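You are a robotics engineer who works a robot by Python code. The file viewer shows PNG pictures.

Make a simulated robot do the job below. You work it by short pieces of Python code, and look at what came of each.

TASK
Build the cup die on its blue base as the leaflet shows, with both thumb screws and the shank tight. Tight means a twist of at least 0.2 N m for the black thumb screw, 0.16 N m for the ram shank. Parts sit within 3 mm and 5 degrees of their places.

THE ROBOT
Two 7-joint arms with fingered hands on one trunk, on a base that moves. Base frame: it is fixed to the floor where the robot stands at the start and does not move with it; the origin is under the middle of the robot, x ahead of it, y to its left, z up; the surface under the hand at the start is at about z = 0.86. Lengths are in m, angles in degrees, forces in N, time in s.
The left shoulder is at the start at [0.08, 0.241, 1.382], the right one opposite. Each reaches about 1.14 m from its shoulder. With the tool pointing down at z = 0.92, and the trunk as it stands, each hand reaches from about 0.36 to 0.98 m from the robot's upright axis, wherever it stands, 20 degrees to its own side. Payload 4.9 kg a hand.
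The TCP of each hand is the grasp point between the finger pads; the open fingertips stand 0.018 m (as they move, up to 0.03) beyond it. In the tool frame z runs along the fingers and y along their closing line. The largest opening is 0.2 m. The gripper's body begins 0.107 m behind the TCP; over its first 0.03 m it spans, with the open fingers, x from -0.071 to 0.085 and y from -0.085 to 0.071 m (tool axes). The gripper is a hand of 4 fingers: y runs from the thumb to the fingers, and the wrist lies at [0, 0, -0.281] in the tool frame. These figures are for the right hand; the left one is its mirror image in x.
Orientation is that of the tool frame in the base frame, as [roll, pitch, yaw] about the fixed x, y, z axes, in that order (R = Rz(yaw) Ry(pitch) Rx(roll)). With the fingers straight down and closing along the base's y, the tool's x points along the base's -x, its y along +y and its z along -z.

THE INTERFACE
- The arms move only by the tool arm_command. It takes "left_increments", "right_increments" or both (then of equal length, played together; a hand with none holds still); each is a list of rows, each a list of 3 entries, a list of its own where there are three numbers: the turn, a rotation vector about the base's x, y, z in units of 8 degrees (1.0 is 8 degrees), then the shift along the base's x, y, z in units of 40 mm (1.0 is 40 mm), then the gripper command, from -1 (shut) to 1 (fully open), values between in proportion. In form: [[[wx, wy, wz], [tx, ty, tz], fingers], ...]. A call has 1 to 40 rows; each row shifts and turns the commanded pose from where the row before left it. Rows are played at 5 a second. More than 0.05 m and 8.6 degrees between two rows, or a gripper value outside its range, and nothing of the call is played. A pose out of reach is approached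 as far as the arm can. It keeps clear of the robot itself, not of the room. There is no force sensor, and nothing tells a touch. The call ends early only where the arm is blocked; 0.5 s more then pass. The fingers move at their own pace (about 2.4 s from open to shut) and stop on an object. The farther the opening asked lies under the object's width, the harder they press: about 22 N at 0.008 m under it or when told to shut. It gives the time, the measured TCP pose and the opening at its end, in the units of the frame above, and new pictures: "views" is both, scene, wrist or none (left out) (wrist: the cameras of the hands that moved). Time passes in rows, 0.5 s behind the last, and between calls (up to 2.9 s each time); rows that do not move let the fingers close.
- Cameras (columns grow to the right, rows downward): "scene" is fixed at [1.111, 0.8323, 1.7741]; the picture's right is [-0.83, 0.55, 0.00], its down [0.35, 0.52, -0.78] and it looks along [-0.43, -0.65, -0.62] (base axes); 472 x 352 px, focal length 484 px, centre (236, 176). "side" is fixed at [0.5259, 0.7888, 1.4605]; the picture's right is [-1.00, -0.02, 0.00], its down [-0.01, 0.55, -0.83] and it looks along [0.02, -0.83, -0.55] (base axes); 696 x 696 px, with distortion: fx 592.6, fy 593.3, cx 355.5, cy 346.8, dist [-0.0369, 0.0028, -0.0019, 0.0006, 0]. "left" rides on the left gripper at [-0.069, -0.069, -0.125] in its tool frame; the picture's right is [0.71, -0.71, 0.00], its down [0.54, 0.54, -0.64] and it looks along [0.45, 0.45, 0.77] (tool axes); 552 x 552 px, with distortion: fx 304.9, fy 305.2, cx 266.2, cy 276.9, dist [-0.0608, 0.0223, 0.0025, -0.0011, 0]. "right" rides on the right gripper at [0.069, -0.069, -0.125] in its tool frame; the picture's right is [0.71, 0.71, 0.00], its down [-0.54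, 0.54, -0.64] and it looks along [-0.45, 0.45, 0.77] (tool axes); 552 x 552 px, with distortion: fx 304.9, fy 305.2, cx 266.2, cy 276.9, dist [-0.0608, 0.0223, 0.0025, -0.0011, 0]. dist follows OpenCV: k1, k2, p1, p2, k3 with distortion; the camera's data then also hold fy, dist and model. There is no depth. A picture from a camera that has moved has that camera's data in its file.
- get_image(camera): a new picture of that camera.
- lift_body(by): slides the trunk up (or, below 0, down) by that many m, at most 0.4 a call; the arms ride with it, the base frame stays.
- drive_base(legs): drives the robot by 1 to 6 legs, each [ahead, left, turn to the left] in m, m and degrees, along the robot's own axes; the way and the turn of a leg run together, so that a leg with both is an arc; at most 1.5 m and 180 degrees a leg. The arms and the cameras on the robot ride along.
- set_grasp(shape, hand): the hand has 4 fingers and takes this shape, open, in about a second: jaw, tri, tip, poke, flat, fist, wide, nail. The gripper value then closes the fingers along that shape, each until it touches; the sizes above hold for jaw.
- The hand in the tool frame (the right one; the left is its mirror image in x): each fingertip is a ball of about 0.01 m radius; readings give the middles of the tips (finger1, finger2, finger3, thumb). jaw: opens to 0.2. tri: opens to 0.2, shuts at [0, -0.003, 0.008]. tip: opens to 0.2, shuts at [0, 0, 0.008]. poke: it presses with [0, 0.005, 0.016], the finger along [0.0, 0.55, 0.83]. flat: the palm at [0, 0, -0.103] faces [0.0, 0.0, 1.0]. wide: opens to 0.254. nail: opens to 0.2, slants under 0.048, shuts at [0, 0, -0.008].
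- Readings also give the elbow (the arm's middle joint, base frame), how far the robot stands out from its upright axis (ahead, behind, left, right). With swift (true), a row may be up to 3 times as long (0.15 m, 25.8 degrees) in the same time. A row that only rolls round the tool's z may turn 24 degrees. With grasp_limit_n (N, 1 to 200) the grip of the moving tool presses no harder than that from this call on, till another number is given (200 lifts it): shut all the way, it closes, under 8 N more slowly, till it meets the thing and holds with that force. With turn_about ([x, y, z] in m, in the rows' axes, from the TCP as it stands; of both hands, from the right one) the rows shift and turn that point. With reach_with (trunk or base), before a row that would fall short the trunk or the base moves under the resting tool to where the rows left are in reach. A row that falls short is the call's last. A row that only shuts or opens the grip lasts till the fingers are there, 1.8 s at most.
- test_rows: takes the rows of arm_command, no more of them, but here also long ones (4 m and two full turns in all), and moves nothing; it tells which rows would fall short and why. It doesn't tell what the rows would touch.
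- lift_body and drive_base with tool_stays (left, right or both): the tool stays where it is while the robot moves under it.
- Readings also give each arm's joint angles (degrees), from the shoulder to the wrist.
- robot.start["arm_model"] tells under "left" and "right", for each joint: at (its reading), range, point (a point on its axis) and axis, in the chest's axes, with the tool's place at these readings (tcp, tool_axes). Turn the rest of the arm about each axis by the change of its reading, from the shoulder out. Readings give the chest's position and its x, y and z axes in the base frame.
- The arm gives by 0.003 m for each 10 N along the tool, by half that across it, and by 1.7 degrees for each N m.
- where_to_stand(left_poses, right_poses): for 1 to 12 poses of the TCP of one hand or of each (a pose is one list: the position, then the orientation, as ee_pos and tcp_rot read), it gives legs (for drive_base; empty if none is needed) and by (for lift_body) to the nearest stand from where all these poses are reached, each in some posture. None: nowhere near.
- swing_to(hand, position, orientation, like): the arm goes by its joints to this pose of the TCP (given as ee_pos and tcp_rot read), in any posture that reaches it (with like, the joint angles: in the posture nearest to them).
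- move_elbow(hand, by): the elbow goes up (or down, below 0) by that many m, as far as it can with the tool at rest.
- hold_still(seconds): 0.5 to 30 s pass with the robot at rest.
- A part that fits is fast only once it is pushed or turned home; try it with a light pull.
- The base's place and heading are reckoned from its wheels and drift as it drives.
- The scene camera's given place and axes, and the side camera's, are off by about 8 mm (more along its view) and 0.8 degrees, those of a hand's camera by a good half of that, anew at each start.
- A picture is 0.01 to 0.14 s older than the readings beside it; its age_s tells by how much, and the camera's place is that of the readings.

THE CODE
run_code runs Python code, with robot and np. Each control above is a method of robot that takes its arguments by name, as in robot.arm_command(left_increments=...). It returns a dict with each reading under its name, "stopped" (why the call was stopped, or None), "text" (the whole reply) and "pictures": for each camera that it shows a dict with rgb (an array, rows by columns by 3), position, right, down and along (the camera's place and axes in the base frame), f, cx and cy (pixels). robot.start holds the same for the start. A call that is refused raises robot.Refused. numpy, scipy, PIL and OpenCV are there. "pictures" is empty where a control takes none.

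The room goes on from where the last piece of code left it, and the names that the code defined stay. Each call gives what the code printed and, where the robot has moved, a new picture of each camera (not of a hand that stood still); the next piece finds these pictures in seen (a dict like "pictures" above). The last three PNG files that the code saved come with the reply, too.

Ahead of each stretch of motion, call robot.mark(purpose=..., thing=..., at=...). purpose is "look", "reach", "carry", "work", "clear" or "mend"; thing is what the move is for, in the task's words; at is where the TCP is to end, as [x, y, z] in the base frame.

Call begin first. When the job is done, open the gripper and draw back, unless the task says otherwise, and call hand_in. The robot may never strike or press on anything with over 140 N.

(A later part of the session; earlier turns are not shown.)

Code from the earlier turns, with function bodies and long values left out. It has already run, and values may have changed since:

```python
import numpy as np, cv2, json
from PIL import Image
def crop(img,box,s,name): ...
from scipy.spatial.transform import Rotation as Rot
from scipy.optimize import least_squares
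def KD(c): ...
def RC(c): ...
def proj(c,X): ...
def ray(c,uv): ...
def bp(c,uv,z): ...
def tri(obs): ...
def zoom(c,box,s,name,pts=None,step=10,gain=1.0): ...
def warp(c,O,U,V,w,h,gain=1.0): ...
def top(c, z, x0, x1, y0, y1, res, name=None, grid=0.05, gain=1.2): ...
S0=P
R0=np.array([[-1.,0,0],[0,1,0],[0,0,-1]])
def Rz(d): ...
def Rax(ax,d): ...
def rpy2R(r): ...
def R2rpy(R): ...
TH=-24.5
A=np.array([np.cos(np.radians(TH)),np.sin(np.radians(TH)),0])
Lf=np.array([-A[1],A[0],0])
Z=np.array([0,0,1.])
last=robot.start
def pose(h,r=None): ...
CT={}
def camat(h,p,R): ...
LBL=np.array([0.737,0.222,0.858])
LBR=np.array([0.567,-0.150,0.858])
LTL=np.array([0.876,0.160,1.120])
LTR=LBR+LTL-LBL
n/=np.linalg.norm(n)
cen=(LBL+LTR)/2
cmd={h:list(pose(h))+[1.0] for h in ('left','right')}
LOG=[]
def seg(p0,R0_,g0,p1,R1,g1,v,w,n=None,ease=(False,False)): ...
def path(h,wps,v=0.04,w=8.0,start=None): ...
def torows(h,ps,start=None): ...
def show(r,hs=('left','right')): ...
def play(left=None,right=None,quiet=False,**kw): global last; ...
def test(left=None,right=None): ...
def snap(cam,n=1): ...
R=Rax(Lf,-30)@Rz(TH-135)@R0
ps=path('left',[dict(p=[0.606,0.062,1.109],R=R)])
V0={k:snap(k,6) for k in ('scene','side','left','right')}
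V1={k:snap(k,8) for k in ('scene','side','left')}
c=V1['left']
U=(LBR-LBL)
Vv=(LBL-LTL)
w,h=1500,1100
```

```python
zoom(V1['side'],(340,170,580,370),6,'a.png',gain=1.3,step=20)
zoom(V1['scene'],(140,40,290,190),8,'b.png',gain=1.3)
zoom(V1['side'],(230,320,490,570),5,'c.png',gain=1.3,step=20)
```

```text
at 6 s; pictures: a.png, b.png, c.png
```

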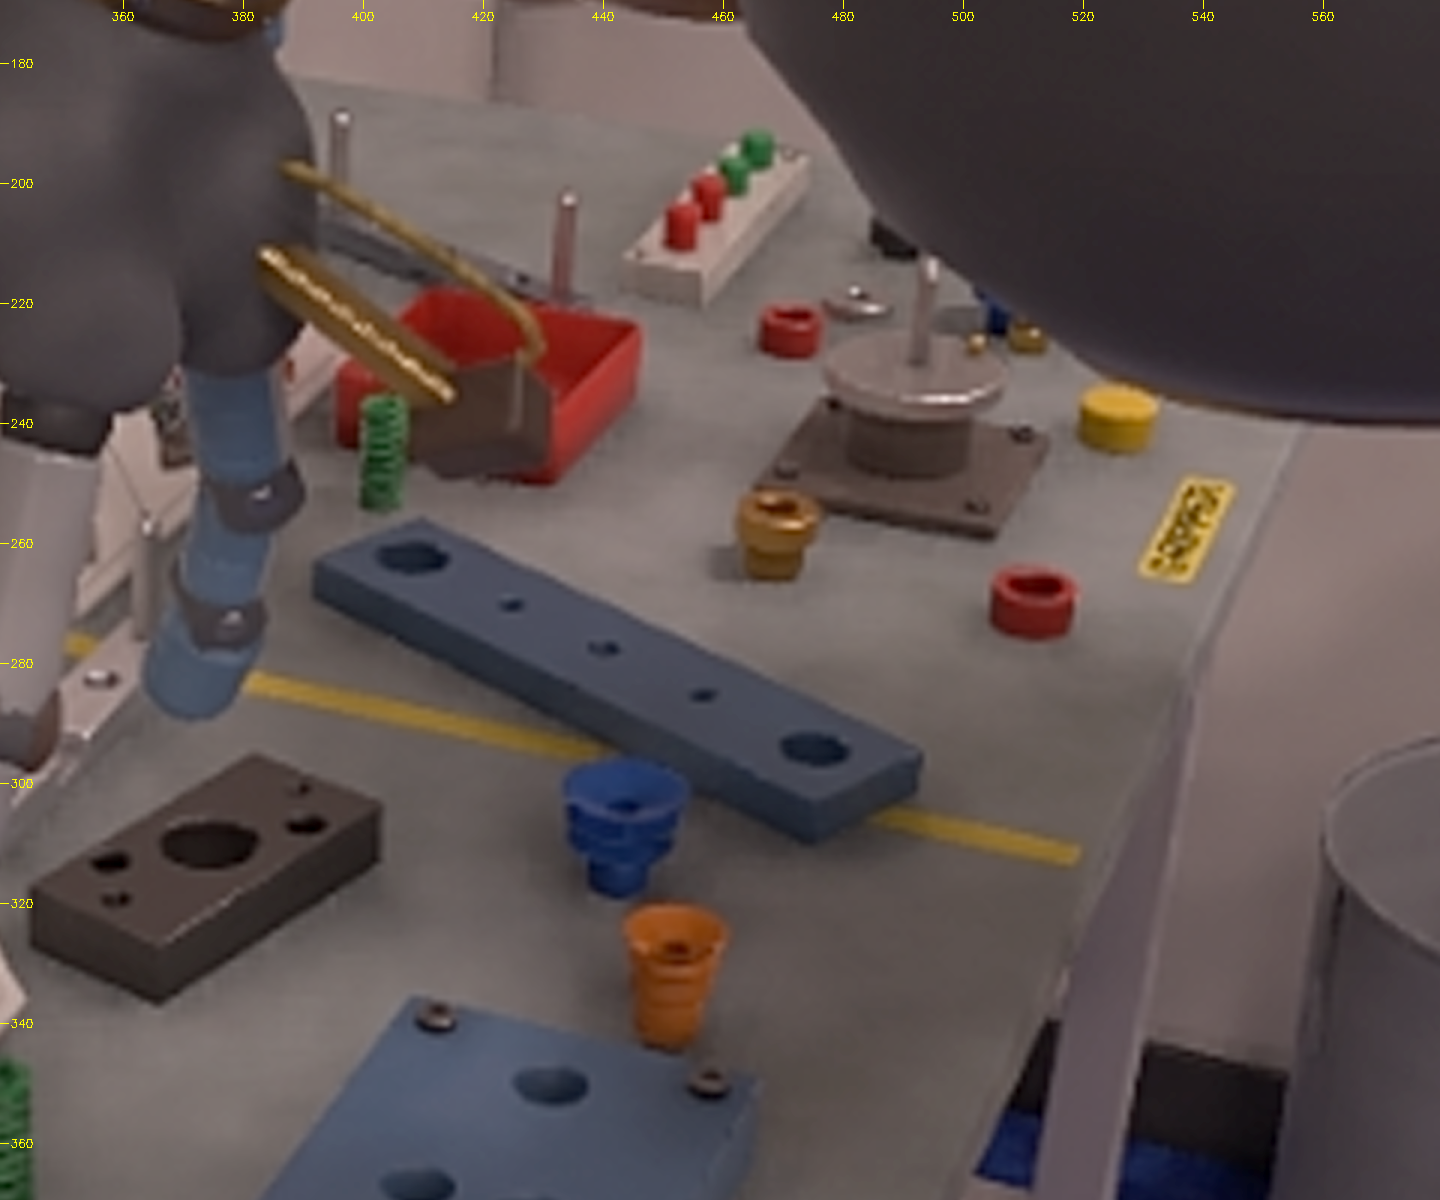

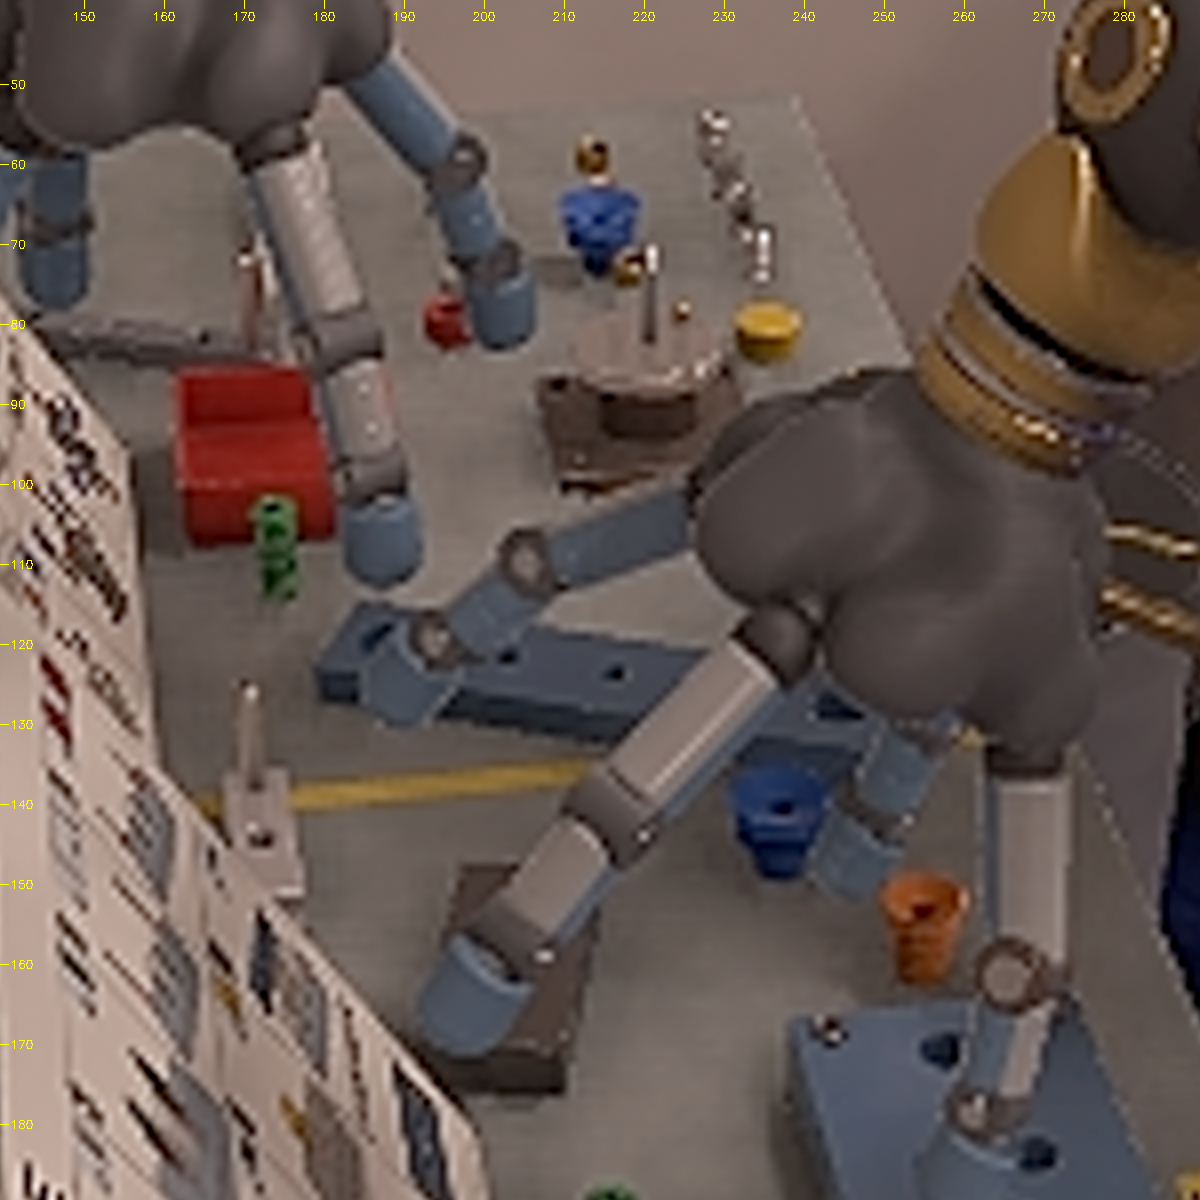

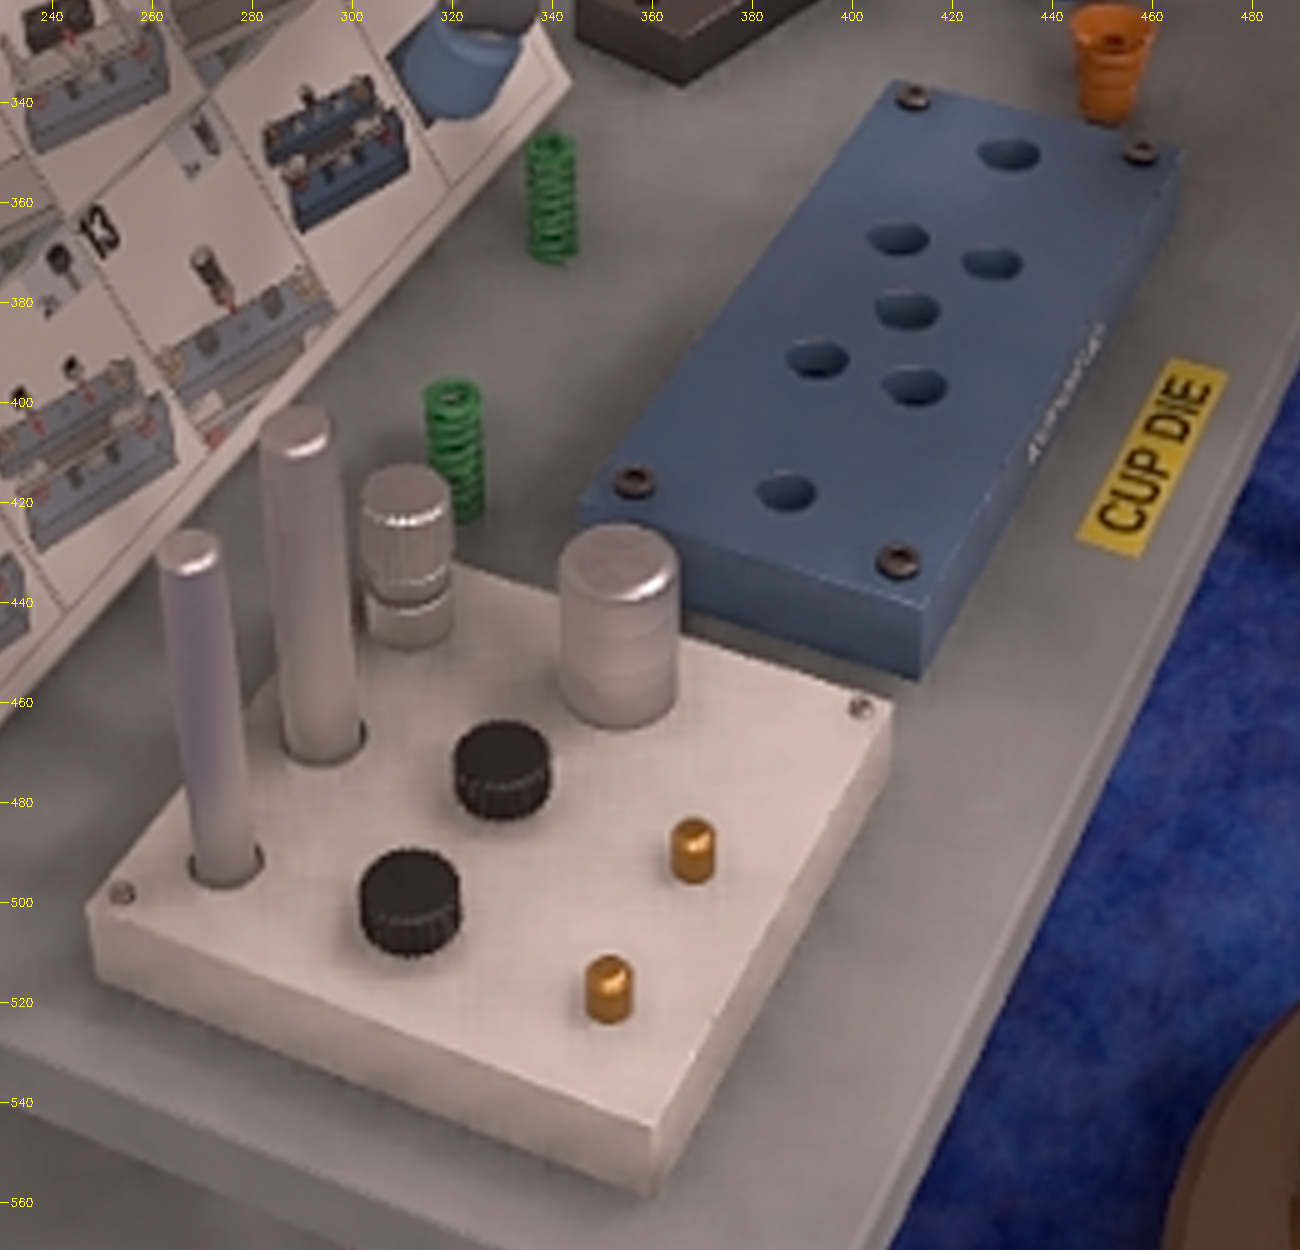

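```python
print(last['text'])
c=V1['left']; p,R=pose('left')
print(R.T@(c['position']-p), RC(c)@R)
zoom(V0['left'],(200,0,480,270),5,'a.png',gain=1.2,step=20)
zoom(V1['scene'],(190,150,350,310),8,'b.png',gain=1.3)
zoom(V0['right'],(80,0,552,330),3,'c.png',gain=1.3,step=20)
```

```text
time: 6.0
left_ee_pos: [0.6047, 0.0598, 1.1089]
left_tcp_rot: [157.6, -20.5, 24.6]
left_opening: 0.2
left_shape: jaw
left_fingertips: [[-0.1097, -0.0002, 0.0075], [-0.0001, 0.1102, 0.0076], [0.1098, -0.0007, 0.0082], [0.0002, -0.1106, 0.0082]]
left_joint angles: [45.2, 93.9, -96.7, 134.3, 59.6, -70.7, 26.4]
left_elbow: [0.4239, 0.5304, 1.4086]
right_ee_pos: [0.6091, -0.2109, 1.1601]
right_tcp_rot: [-180.0, -0.2, -180.0]
right_opening: 0.2
right_shape: jaw
right_fingertips: [[0.1093, -0.0001, 0.0086], [0.0005, 0.109, 0.0081], [-0.1093, 0.0007, 0.0086], [-0.0001, -0.1101, 0.0081]]
right_joint angles: [47.1, 73.5, -69.5, 116.0, 82.9, -115.2, -25.7]
right_elbow: [0.4014, -0.5325, 1.2752]
left joints allow a turn about the tool's z of: [210.0, -180.0]
trunk travel left (down, up): [-0.4, 0.44]
robot x, y, heading: [-0.0038, 0.0032, 0.2]
stands out: [0.729, 0.3, 0.607, 0.62]
chest position: [0.0062, -0.0014, 1.3849]
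chest axes: [[1.0, 0.0, -0.0045], [0.0, 1.0, 0.0002], [0.0045, -0.0002, 1.0]]
[-0.0685 -0.0684 -0.1259] [[ 0.7059 -0.7083 -0.0012]
 [ 0.5434  0.5426 -0.6405]
 [ 0.4543  0.4515  0.768 ]]
at 6 s; pictures: a.png, b.png, c.png
```

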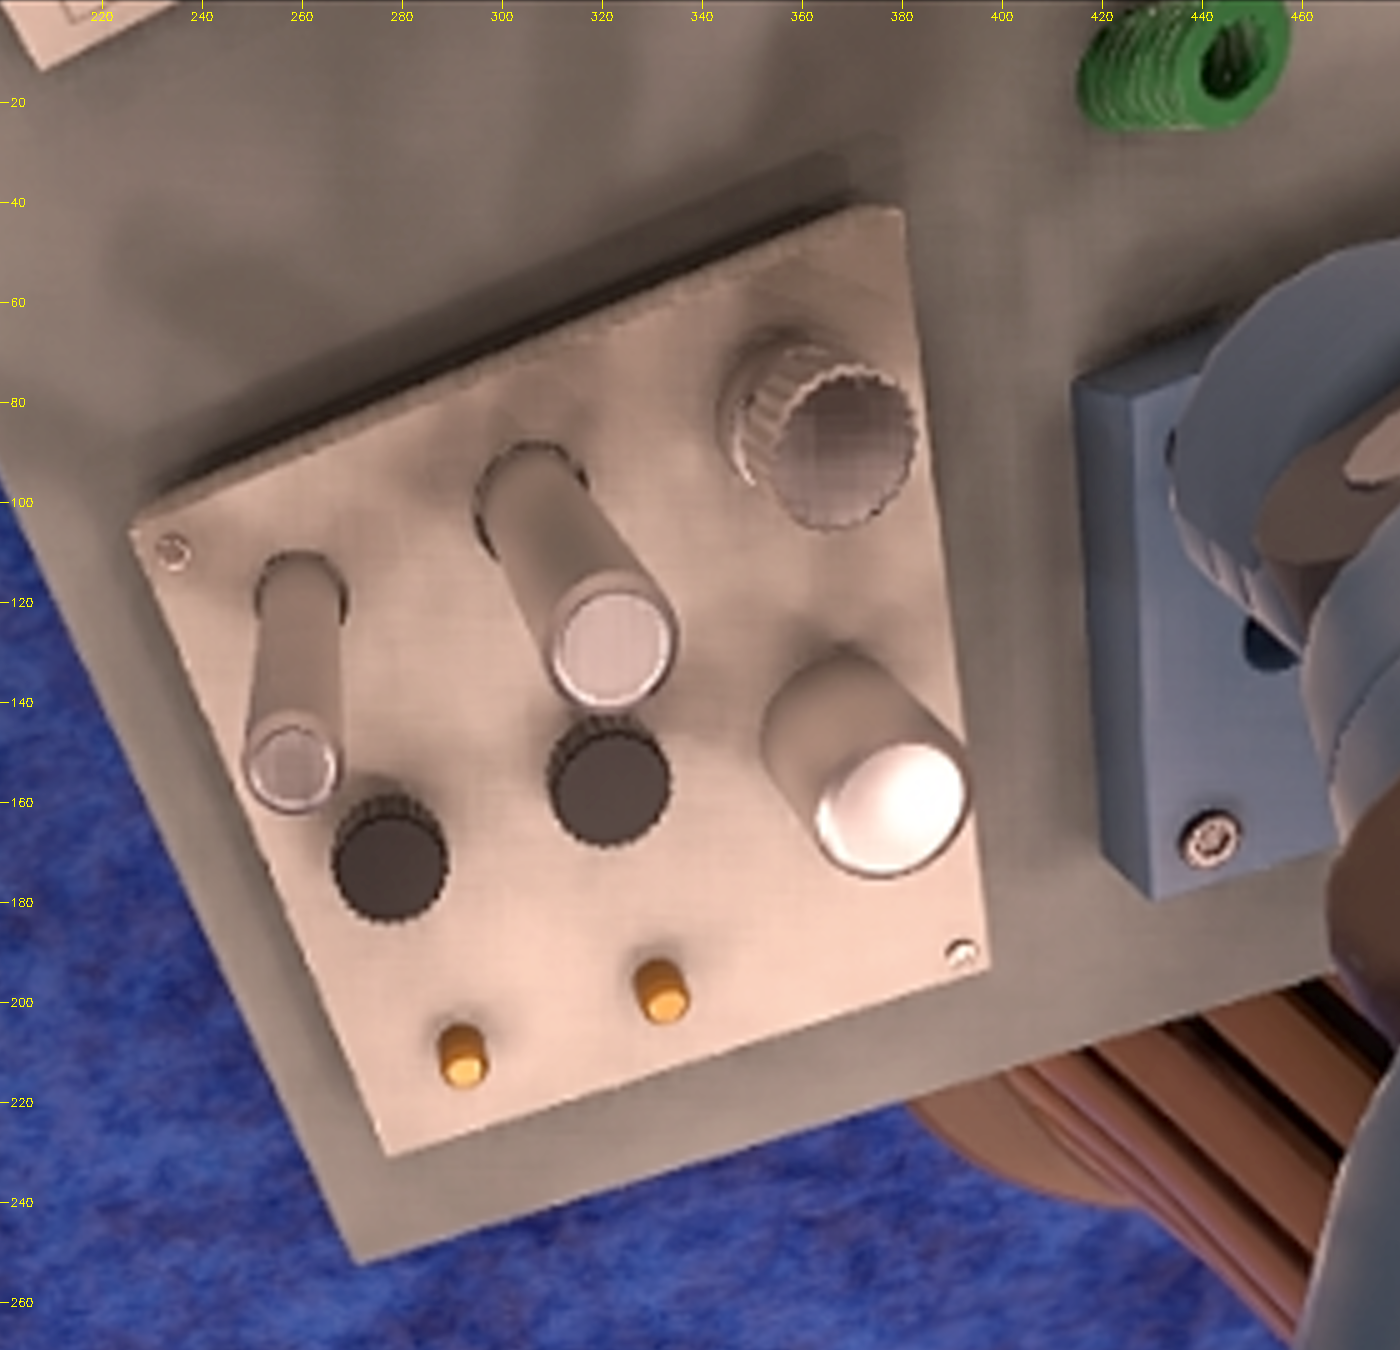

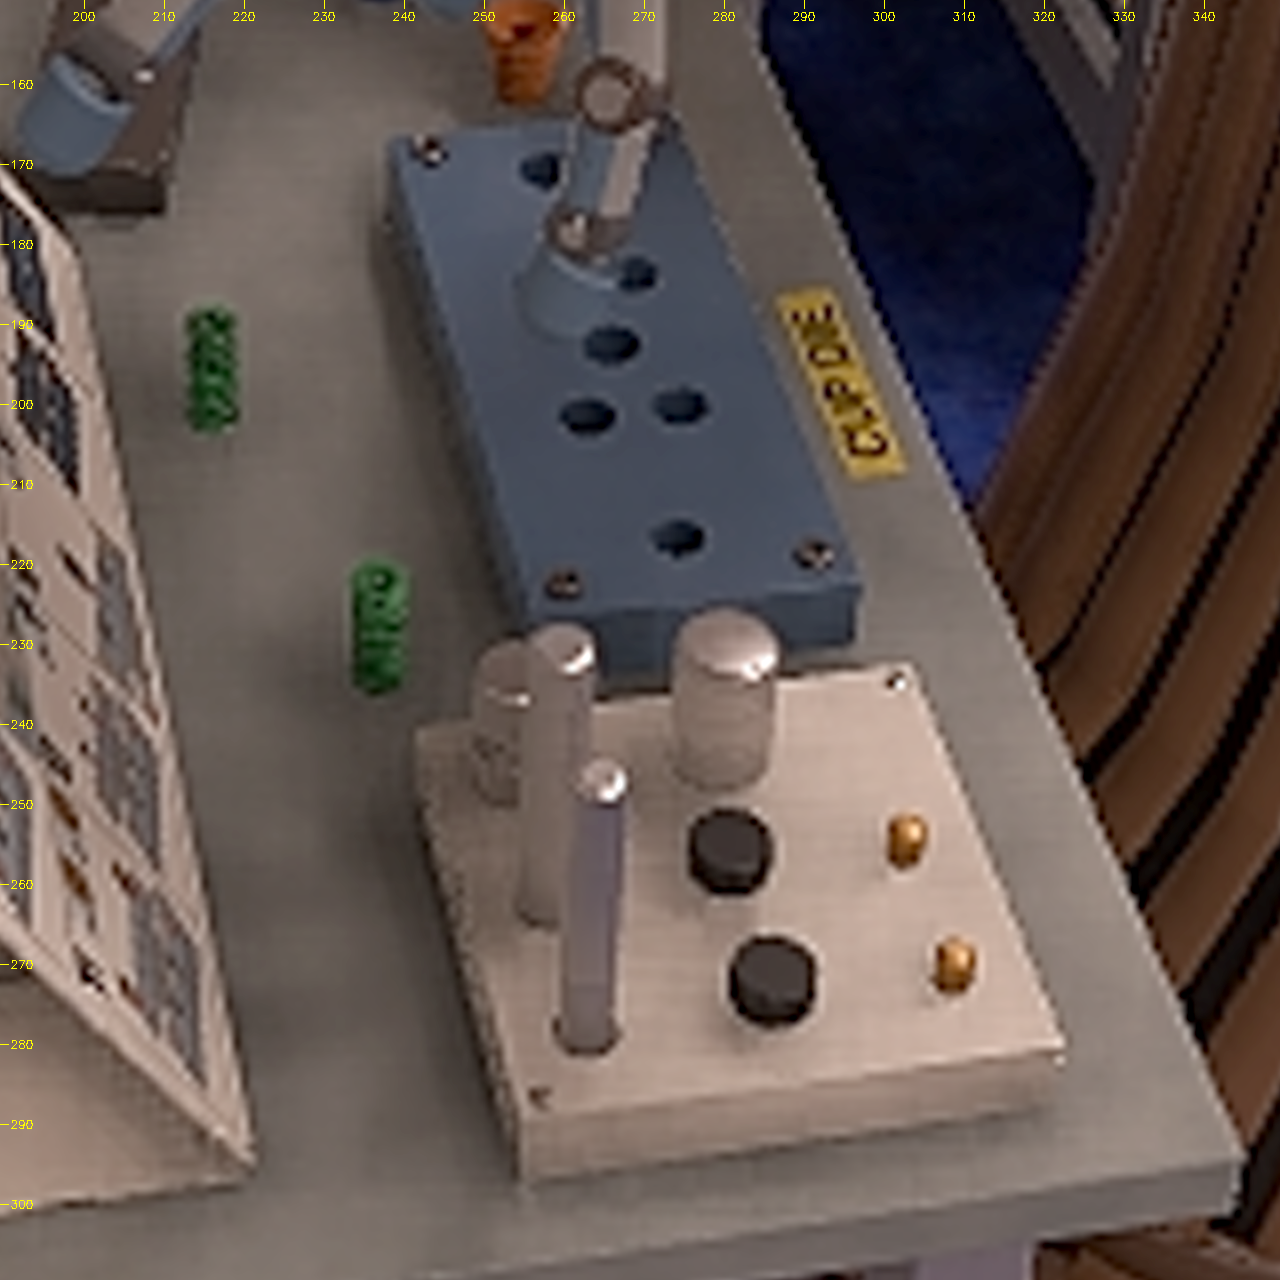

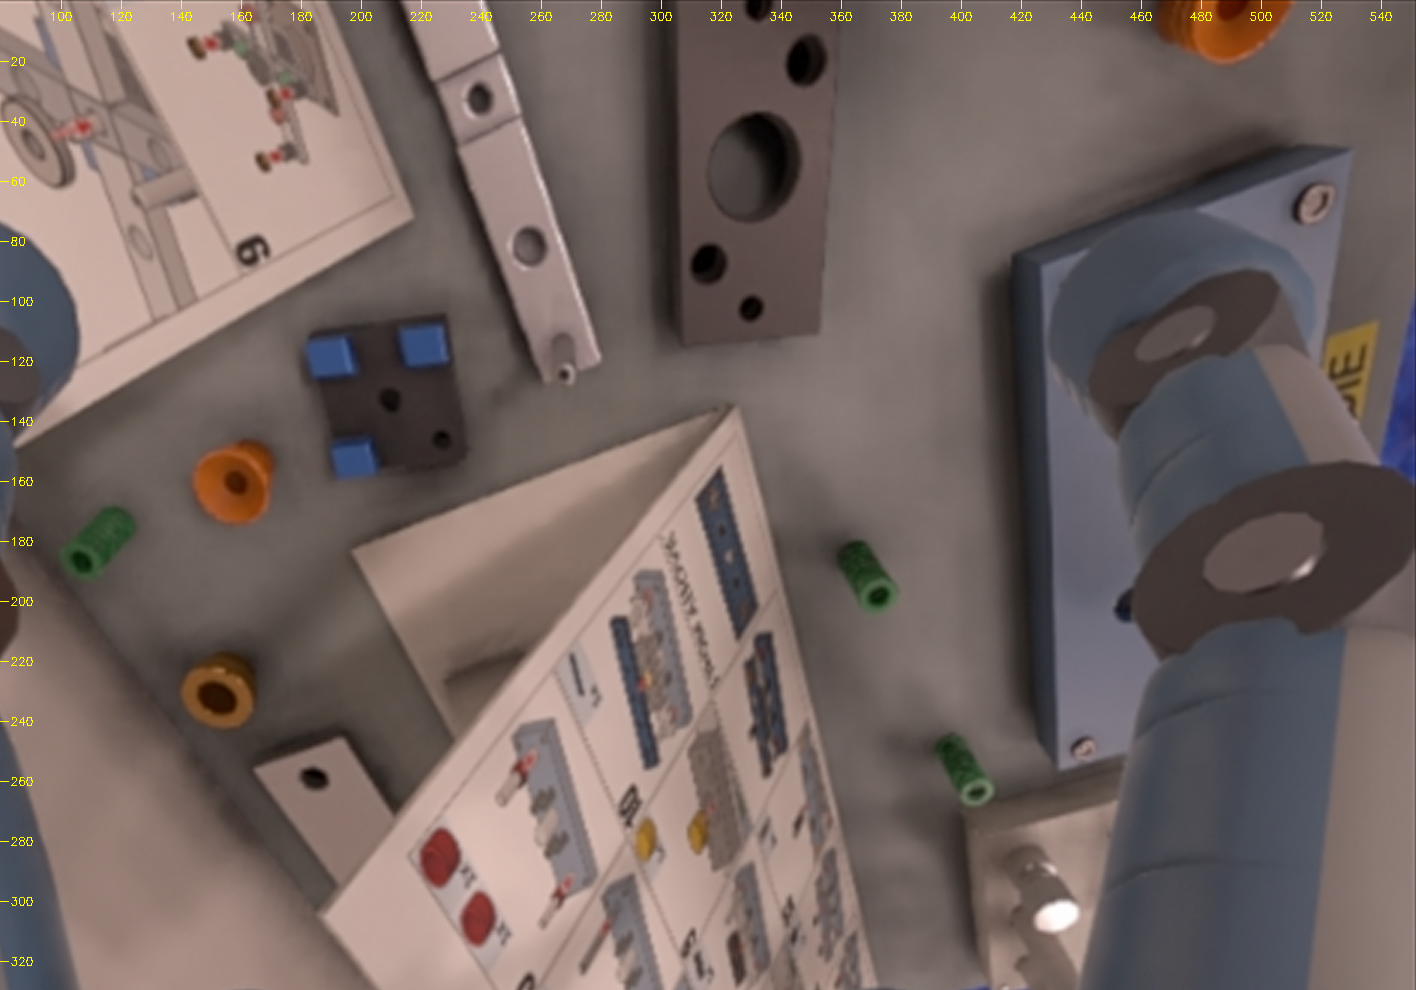

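```python
def px(X,Y,box,s): return np.array([box[0]+(X+0.5)/s-0.5,box[1]+(Y+0.5)/s-0.5])
VIEWS={'side':('side',V1['side']),'scene':('scene',V1['scene']),'L0':('left',V0['left']),'R0':('right',V0['right']),'L1':('left',V1['left'])}
OBS=[]
def add(view,box,s,d,sig=0.5):
    for k,v in d.items():
        OBS[:]=[o for o in OBS if not(o[0]==view and o[1]==k)]
        OBS.append((view,k,px(v[0],v[1],box,s),sig))
add('side',(230,320),5,dict(s_bl=(634,481),s_fl=(898,560),s_br=(912,96),s_fr=(1140,151),hL=(786,492),hR=(1009,154),hC=(907,310),hbl=(817,359),hfl=(914,386),hbr=(898,239),hfr=(991,263),
  tb=(121,893),tf=(861,708),t_fl=(655,1128),t_fr=(893,704),t_bl=(86,906),k1=(410,890),k2=(502,759),d1=(610,968),d2=(693,831),punch=(619,562),thin=(189,551),thick=(296,431),shank=(405,495),S1=(453,396),S2=(551,148),b_br=(893,79),b_fr=(1184,150),b_bl=(579,505),b_fl=(922,602)))
add('scene',(190,150),8,dict(s_bl=(563,584),s_fl=(813,554),s_br=(430,150),hL=(679,538),hC=(612,345),hbl=(588,416),hfl=(679,405),tb=(541,1097),tf=(895,682),t_fl=(1063,1043),t_fr=(912,662),t_bl=(520,1112),t_br=(414,731),
  k1=(774,971),k2=(730,842),d1=(956,950),d2=(908,828),punch=(727,643),thin=(603,778),thick=(562,648),corner=(1243,1155),S1=(380,580),S2=(211,325),b_br=(388,138),b_fl=(862,582)))
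add('L0',(200,0),5,dict(s_fl=(1211,838),tb=(172,551),tf=(961,952),t_fl=(388,1157),t_fr=(990,967),t_br=(903,208),t_bl=(131,533),k1=(390,866),k2=(609,788),d1=(465,1070),d2=(665,1004),punch=(893,810),thin=(292,767),thick=(613,649),shank=(846,449),corner=(358,1264),S1=(1229,57),b_bl=(1130,399),b_fl=(1153,901)))
add('R0',(80,0),3,dict(s_fr=(1314,202),s_bl=(1083,748),b_br=(1043,266),b_fr=(1352,149),b_bl=(1060,770),S2=(878,595),S1=(976,791)))
for h,v in (('left','L0'),('left','L1'),('right','R0')):
    c=VIEWS[v][1]; sx=-1 if h=='left' else 1
    print(v,c['position'],c['right'],c['down'],c['along'])
# leaflet rectified in each view
U=(LBR-LBL); Vv=(LBL-LTL); w,h=660,480
ims={v:warp(VIEWS[v][1],LTL-0.03*U-0.03*Vv,U*1.06/w,Vv*1.06/h,w,h,1.3) for v in ('L1','side','R0','scene')}
Image.fromarray(np.vstack([np.hstack([ims['L1'],ims['side']]),np.hstack([ims['R0'],ims['scene']])])).save('a.png')
```

```text
L0 [0.6885 0.2063 1.2315] [-0.7079 -0.7063  0.0002] [-0.5404  0.5418  0.6439] [-0.4548  0.4557 -0.7652]
L1 [0.4713 0.121  1.1695] [ 0.414   0.9103 -0.0046] [ 0.3156 -0.1388  0.9386] [ 0.8538 -0.3901 -0.3448]
R0 [ 0.5396 -0.2792  1.2833] [-0.7073  0.7069  0.0014] [0.5425 0.5417 0.6421] [ 0.4531  0.4549 -0.7666]
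at 6 s; pictures: a.png
```

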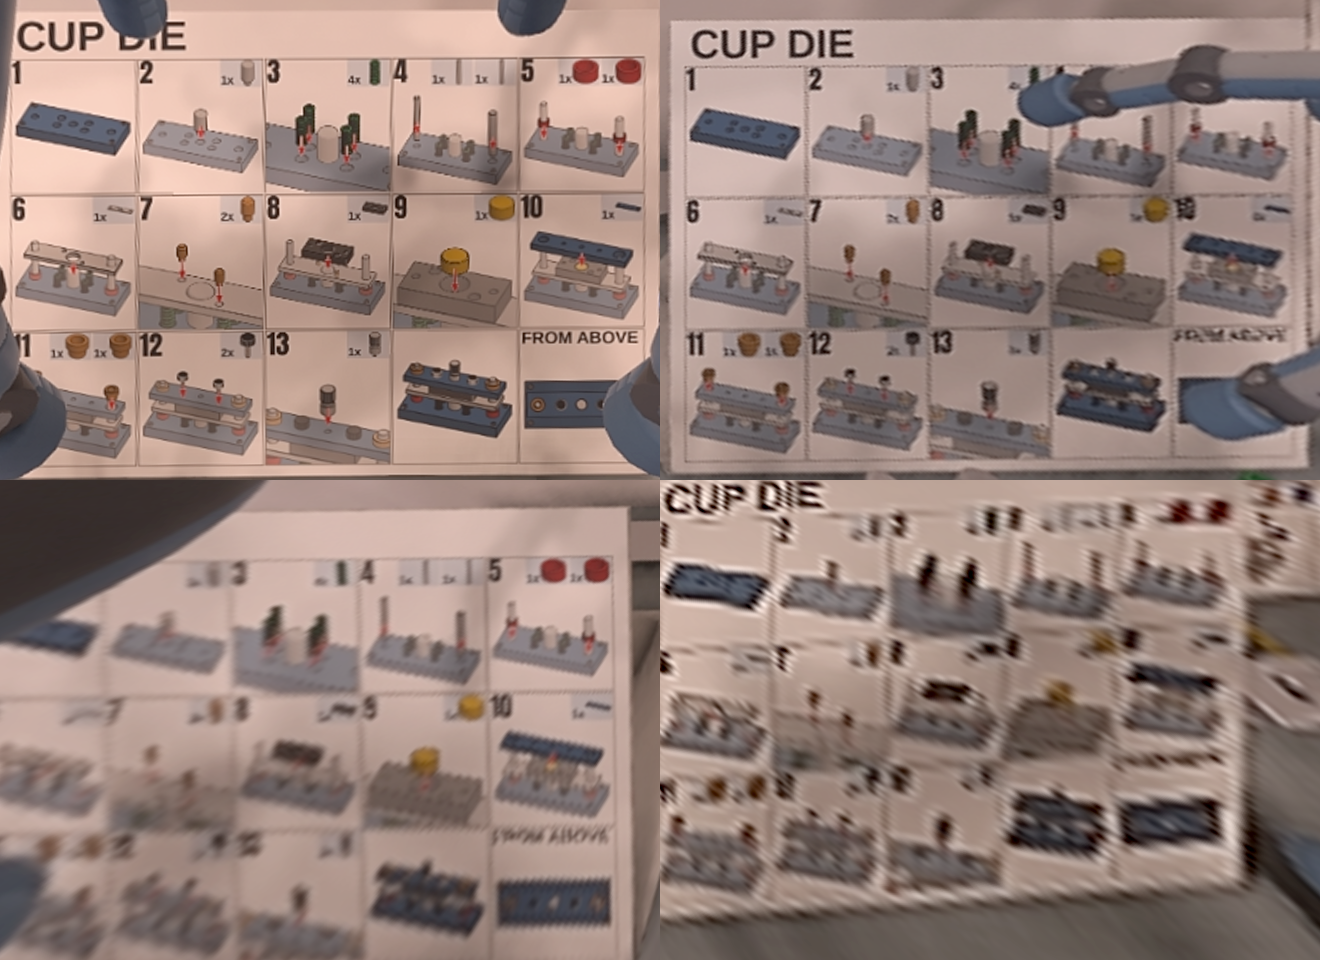

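```python
def gray(a): return cv2.cvtColor(a,cv2.COLOR_RGB2GRAY).astype(np.float32)
O_=LTL-0.03*U-0.03*Vv; du=U*1.06/w; dv=Vv*1.06/h
def subpix(m):
    j,i=np.unravel_index(np.argmax(m),m.shape)
    if 0<i<m.shape[1]-1 and 0<j<m.shape[0]-1:
        return np.array([i+0.5*(m[j,i-1]-m[j,i+1])/(m[j,i-1]-2*m[j,i]+m[j,i+1]), j+0.5*(m[j-1,i]-m[j+1,i])/(m[j-1,i]-2*m[j,i]+m[j+1,i])]),m[j,i]
    return np.array([i,j],float),0
g={v:gray(ims[v]) for v in ims}
T=cv2.GaussianBlur(g['L1'],(0,0),2)
for r_ in range(3):
  for c_ in range(5):
    x=75+127*c_; y=135+135*r_; k='lf%d%d'%(r_,c_)
    if (r_==2 and c_ in (0,4)): continue
    t=T[y-45:y+45,x-52:x+52]; got=[]
    for v in ('side','R0','scene'):
        G=cv2.copyMakeBorder(g[v],70,70,70,70,cv2.BORDER_REPLICATE)
        m=cv2.matchTemplate(G[y-45+70-55:y+45+70+55,x-52+70-62:x+52+70+62],t,cv2.TM_CCOEFF_NORMED)
        o,sc_=subpix(m); o=o-[62,55]
        if sc_>(0.8 if v!='scene' else 0.72):
            got.append(v); OBS.append((v,k,proj(VIEWS[v][1],O_+(x-0.5+o[0])*du+(y-0.5+o[1])*dv),0.5))
        print(k,v,np.round(o,1),round(float(sc_),2),end=' | ')
    print()
    if got: OBS.append(('L1',k,proj(VIEWS['L1'][1],O_+(x-0.5)*du+(y-0.5)*dv),0.5))
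CAL={k:np.zeros(6) for k in ('scene','side','left','right')}
def corr(c,e,extra=None):
    # e: shift (m) and turn (rad) in the camera's own axes
    c=dict(c); W=RC(c)
    c['position']=c['position']+e[:3]@W
    W=Rot.from_rotvec(e[3:]).as_matrix().T@W
    if extra is not None:
        c['position']=c['position']+extra[:3]; W=W@Rot.from_rotvec(extra[3:]).as_matrix().T
    c['right'],c['down'],c['along']=W; return c
LM={}; VE={}
EXTRA=[]
def BA(verbose=True,psig=0.0005,rsig=0.1):
    from collections import Counter
    cnt=Counter(o[1] for o in OBS); names=[k for k in cnt if cnt[k]>=2]
    obs=[o for o in OBS if cnt[o[1]]>=2]
    for k in names:
        if k not in LM: LM[k]=tri([(corr(VIEWS[o[0]][1],CAL[VIEWS[o[0]][0]]),o[2]) for o in obs if o[1]==k])[0]
    cams=list(CAL); hv=[v for v in VIEWS if VIEWS[v][0] in ('left','right')]
    x0=np.concatenate([CAL[k] for k in cams]+[VE.get(v,np.zeros(6)) for v in hv]+[LM[k] for k in names])
    idx={k:i for i,k in enumerate(names)}
    byv={v:[o for o in obs if o[0]==v] for v in VIEWS}
    arr={v:(np.array([idx[o[1]] for o in b]),np.array([o[2] for o in b]),np.array([o[3] for o in b])) for v,b in byv.items() if b}
    def unpack(x):
        C={k:x[6*i:6*i+6] for i,k in enumerate(cams)}; n=6*len(cams)
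        E={v:x[n+6*i:n+6*i+6] for i,v in enumerate(hv)}; n+=6*len(hv)
        return C,E,x[n:].reshape(-1,3)
    def f(x,det=False):
        C,E,X=unpack(x); res=[]; D={}
        for v,(ii,uv,sg) in arr.items():
            c=corr(VIEWS[v][1],C[VIEWS[v][0]],E.get(v)); e=proj(c,X[ii])-uv; D[v]=e
            e=e/sg[:,None]; e=e/np.sqrt(np.sqrt(1+(e/2)**2)); res.append(e.ravel())
        if det: return D
        for k in cams:
            s=1.0 if k in('scene','side') else 0.55
            res+= [C[k][:3]/(np.array([0.006,0.006,0.01])*s),C[k][3:]/np.radians(0.6*s)]
        for v in hv: res+=[E[v][:3]/psig,E[v][3:]/np.radians(rsig)]
        for ex in EXTRA: res.append(np.atleast_1d(ex(C,E,{k:X[i] for k,i in idx.items()})))
        return np.concatenate(res)
    s=least_squares(f,x0,x_scale=0.001)
    C,E,X=unpack(s.x); CAL.update(C); VE.update(E); LM.update({k:X[i] for k,i in idx.items()})
    cov=np.linalg.inv(s.jac.T@s.jac); sd_=np.sqrt(np.diag(cov)); Cs,Es,Xs=unpack(sd_)
    global LMS; LMS={k:Xs[i] for k,i in idx.items()}
    D=f(s.x,True)
    if verbose:
        for k in cams: print(k,np.round(C[k][:3]*1000,1),np.round(np.degrees(C[k][3:]),2),'sd',np.round(Cs[k][:3]*1000,1),np.round(np.degrees(Cs[k][3:]),2))
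        for v in D:
            print(v,'rms',round(float(np.sqrt(np.mean(D[v]**2))),2),'VE',np.round(E[v][:3]*1000,1) if v in E else '',np.round(np.degrees(E[v][3:]),2) if v in E else '',[(o[1],np.round(e,1).tolist()) for o,e in zip(byv[v],D[v]) if np.abs(e).max()>2.5*o[3]])
def cv(v): return corr(VIEWS[v][1],CAL[VIEWS[v][0]],VE.get(v))
BA()
for k in LM: print(k,LM[k],np.round(LMS[k]*1000,1))
```

```text
lf00 side [11.6  4.9] 0.98 | lf00 R0 [62. 34.] 0.0 | lf00 scene [-18.6 -23.1] 0.9 | 
lf01 side [6.7 4.3] 0.96 | lf01 R0 [-33.4  22.6] 0.96 | lf01 scene [-28.5 -28.4] 0.86 | 
lf02 side [1.  6.2] 0.8 | lf02 R0 [-32.7  21.9] 0.98 | lf02 scene [-40.4 -31.2] 0.91 | 
lf03 side [-46. -55.] 0.0 | lf03 R0 [-32.1  19.6] 0.96 | lf03 scene [-53. -39.] 0.84 | 
lf04 side [-8.9  9.2] 0.73 | lf04 R0 [-31.2  19. ] 0.97 | lf04 scene [-62. -43.] 0.0 | 
lf10 side [11.7  0.5] 0.95 | lf10 R0 [-30.6  22.2] 0.93 | lf10 scene [-19.6 -31.3] 0.87 | 
lf11 side [7.  0.3] 0.97 | lf11 R0 [-30.3  22.5] 0.95 | lf11 scene [-29.2 -35.2] 0.94 | 
lf12 side [1.7 0.5] 0.96 | lf12 R0 [-30.2  20.9] 0.97 | lf12 scene [-42.4 -40.9] 0.88 | 
lf13 side [-3.8  0.2] 0.98 | lf13 R0 [-29.1  20.4] 0.98 | lf13 scene [-54.4 -45.8] 0.92 | 
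lf14 side [-9.5  0.3] 0.95 | lf14 R0 [-29.5  19.6] 0.97 | lf14 scene [-62. -50.] 0.0 | 
lf21 side [ 6.8 -3.5] 0.94 | lf21 R0 [-27.8  21.8] 0.92 | lf21 scene [-32.8 -43.9] 0.81 | 
lf22 side [ 1.9 -4. ] 0.97 | lf22 R0 [-27.8  20.2] 0.94 | lf22 scene [-44.1 -50.9] 0.91 | 
lf23 side [-4.  -3.9] 0.96 | lf23 R0 [-27.6  19.6] 0.97 | lf23 scene [-58. -55.] 0.0 | 
scene [ 2.1 -2.  13.1] [0.13 0.88 0.36] sd [3.7 3.6 6.3] [0.16 0.18 0.2 ]
side [ 4.   3.9 -3.7] [0.34 0.02 0.32] sd [3.  3.4 4.5] [0.18 0.19 0.2 ]
left [ 1.4 -0.   1.6] [-0.11  0.26  0.02] sd [1.3 2.2 1.9] [0.23 0.22 0.16]
right [-1.6 -0.6 -5.7] [-0.35  0.09  0.06] sd [2.3 2.3 3. ] [0.19 0.22 0.22]
side rms 0.13 VE   []
scene rms 0.2 VE   []
L0 rms 0.11 VE [0. 0. 0.] [-0.    0.03 -0.  ] []
R0 rms 0.1 VE [-0.  -0.1  0. ] [ 0.03 -0.02  0.  ] []
L1 rms 0.1 VE [ 0.  0. -0.] [-0.01  0.01  0.02] []
s_bl [0.5334 0.1141 0.8904] [1.  1.3 3.3]
s_fl [0.4571 0.1495 0.8912] [1.3 1.2 3.5]
s_br [ 0.4375 -0.0961  0.8927] [1.8 4.  4.2]
s_fr [ 0.3607 -0.0633  0.8913] [1.8 2.  3.4]
hL [0.4883 0.1181 0.8899] [1.3 2.6 3.9]
hC [0.4469 0.0274 0.8898] [1.5 3.2 4.1]
hbl [0.4767 0.053  0.8896] [1.4 2.9 4. ]
hfl [0.447  0.0655 0.8889] [1.5 3.  4.1]
tb [0.6617 0.2751 0.8879] [1.1 1.  3.3]
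tf [0.4704 0.2059 0.8874] [1.3 1.1 3.5]
t_fl [0.5254 0.3443 0.8865] [1.2 1.4 3.4]
t_fr [0.4613 0.2029 0.8865] [1.3 1.1 3.5]
t_bl [0.6699 0.2784 0.8874] [1.2 1.  3.3]
k1 [0.5866 0.286  0.9023] [1.1 1.1 3.3]
k2 [0.5661 0.2407 0.9023] [1.  1.  3.3]
d1 [0.5366 0.3086 0.9004] [1.1 1.2 3.3]
d2 [0.5163 0.2635 0.9001] [1.1 1.1 3.4]
punch [0.536  0.2    0.9348] [1.  0.9 3.2]
thin [0.6364 0.2637 0.9931] [1.  0.9 2.9]
thick [0.6154 0.218  0.9931] [0.9 0.9 3. ]
shank [0.5949 0.1717 0.9332] [0.9 0.9 3.2]
S1 [0.5889 0.089  0.9014] [0.9 1.1 3.2]
S2 [ 0.5642 -0.048   0.9017] [1.1 1.7 3.2]
b_br [ 0.4429 -0.1135  0.8892] [1.5 2.1 3.4]
b_fr [ 0.3444 -0.069   0.888 ] [1.9 2.1 3.5]
b_bl [0.5494 0.1213 0.8878] [1.  1.  3.3]
b_fl [0.4513 0.1662 0.8899] [1.3 1.2 3.5]
t_br [0.6056 0.136  0.8835] [1.3 1.2 4.3]
corner [0.4911 0.3883 0.8573] [1.7 1.8 3.9]
lf00 [0.812  0.1446 1.0549] [1.7 1.1 2.7]
lf01 [0.7791 0.0715 1.0549] [1.5 1.2 2.7]
lf02 [ 0.7459 -0.0014  1.0546] [1.4 1.4 2.7]
lf03 [ 0.7133 -0.0746  1.0548] [1.4 1.7 2.7]
lf04 [ 0.6802 -0.1476  1.0545] [1.4 2.  2.7]
lf10 [0.7726 0.1622 0.9798] [1.5 1.  2.9]
lf11 [0.7394 0.0891 0.9795] [1.3 1.1 2.8]
lf12 [0.7066 0.0161 0.9793] [1.2 1.3 2.8]
lf13 [ 0.6735 -0.0572  0.979 ] [1.2 1.6 2.8]
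lf14 [ 0.6404 -0.1301  0.979 ] [1.3 2.  2.8]
lf21 [0.7    0.1068 0.9039] [1.2 1.  3.1]
lf22 [0.667  0.0336 0.904 ] [1.1 1.2 3.1]
lf23 [ 0.634  -0.0396  0.9036] [1.1 1.6 3.1]
at 6 s; pictures: none, as the robot has not moved
```

```python
def cc(cam,c): return corr(c,CAL[cam])
TH=-24.5
def tl(p): p=np.asarray(p)-np.array([0.4469,0.0274,0]); return np.array([p@A,p@Lf,p[2]])
def W(a,l,z): return np.array([0.4469,0.0274,0])+a*A+l*Lf+z*Z
def topT(c,z,a0,a1,l0,l1,res,name=None,grid=0.05,gain=1.2):
    w=int(round((l1-l0)/res));h=int(round((a1-a0)/res))
    out=np.ascontiguousarray(warp(c,W(a1,l1,z),-Lf*res,-A*res,w,h,gain))
    if grid:
        for x in np.arange(np.ceil(a0/grid)*grid,a1,grid):
            Y=int(round((a1-x)/res)); cv2.line(out,(0,Y),(10,Y),(255,255,0),1); cv2.putText(out,'%.3f'%x,(12,Y+4),0,0.38,(255,255,0),1)
            for y in np.arange(np.ceil(l0/grid)*grid,l1,grid):
                X=int(round((l1-y)/res)); cv2.drawMarker(out,(X,Y),(255,255,0),0,5,1)
        for y in np.arange(np.ceil(l0/grid)*grid,l1,grid):
            X=int(round((l1-y)/res)); cv2.line(out,(X,0),(X,10),(255,255,0),1); cv2.putText(out,'%.3f'%y,(X-15,22),0,0.38,(255,255,0),1)
    if name: Image.fromarray(out).save(name)
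    return out
topT(cc('scene',V0['scene']),0.865,-0.15,0.6,-1.15,0.4,0.001,'a.png')
topT(cc('side',V1['side']),0.865,-0.15,0.6,-1.15,0.4,0.001,'b.png')
topT(cv('R0'),0.865,0.0,0.6,-0.55,0.2,0.0005,'c.png')
for k in LM: print(k,tl(LM[k]))
```

```text
s_bl [0.0428 0.1148 0.8904]
s_fl [-0.0413  0.1153  0.8912]
s_br [ 0.0426 -0.1162  0.8927]
s_fr [-0.0409 -0.1183  0.8913]
hL [0.0001 0.0997 0.8899]
hC [-0.      0.      0.8898]
hbl [0.0165 0.0356 0.8896]
hfl [-0.0157  0.0347  0.8889]
tb [0.0928 0.3144 0.8879]
tf [-0.0526  0.1722  0.8874]
t_fl [-0.06    0.321   0.8865]
t_fr [-0.0597  0.1656  0.8865]
t_bl [0.0989 0.3209 0.8874]
k1 [0.0199 0.2933 0.9023]
k2 [0.02   0.2436 0.9023]
d1 [-0.035   0.293   0.9004]
d2 [-0.0347  0.2436  0.9001]
punch [0.0095 0.1941 0.9348]
thin [0.0744 0.2936 0.9931]
thick [0.0743 0.2433 0.9931]
shank [0.0749 0.1926 0.9332]
S1 [0.1036 0.115  0.9014]
S2 [ 0.138  -0.02    0.9017]
b_br [ 0.0548 -0.1298  0.8892]
b_fr [-0.0533 -0.1302  0.888 ]
b_bl [0.0544 0.128  0.8878]
b_fl [-0.0535  0.1281  0.8899]
t_br [0.0994 0.1646 0.8835]
corner [-0.1094  0.3467  0.8573]
lf00 [0.2836 0.2581 1.0549]
lf01 [0.284  0.1779 1.0549]
lf02 [0.284  0.0978 1.0546]
lf03 [0.2847 0.0177 1.0548]
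lf04 [ 0.2849 -0.0625  1.0545]
lf10 [0.2405 0.2577 0.9798]
lf11 [0.2406 0.1775 0.9795]
lf12 [0.241  0.0974 0.9793]
lf13 [0.2413 0.017  0.979 ]
lf14 [ 0.2414 -0.063   0.979 ]
lf21 [0.1974 0.1772 0.9039]
lf22 [0.1977 0.0969 0.904 ]
lf23 [0.198  0.0166 0.9036]
at 6 s; pictures: a.png, b.png, c.png
```

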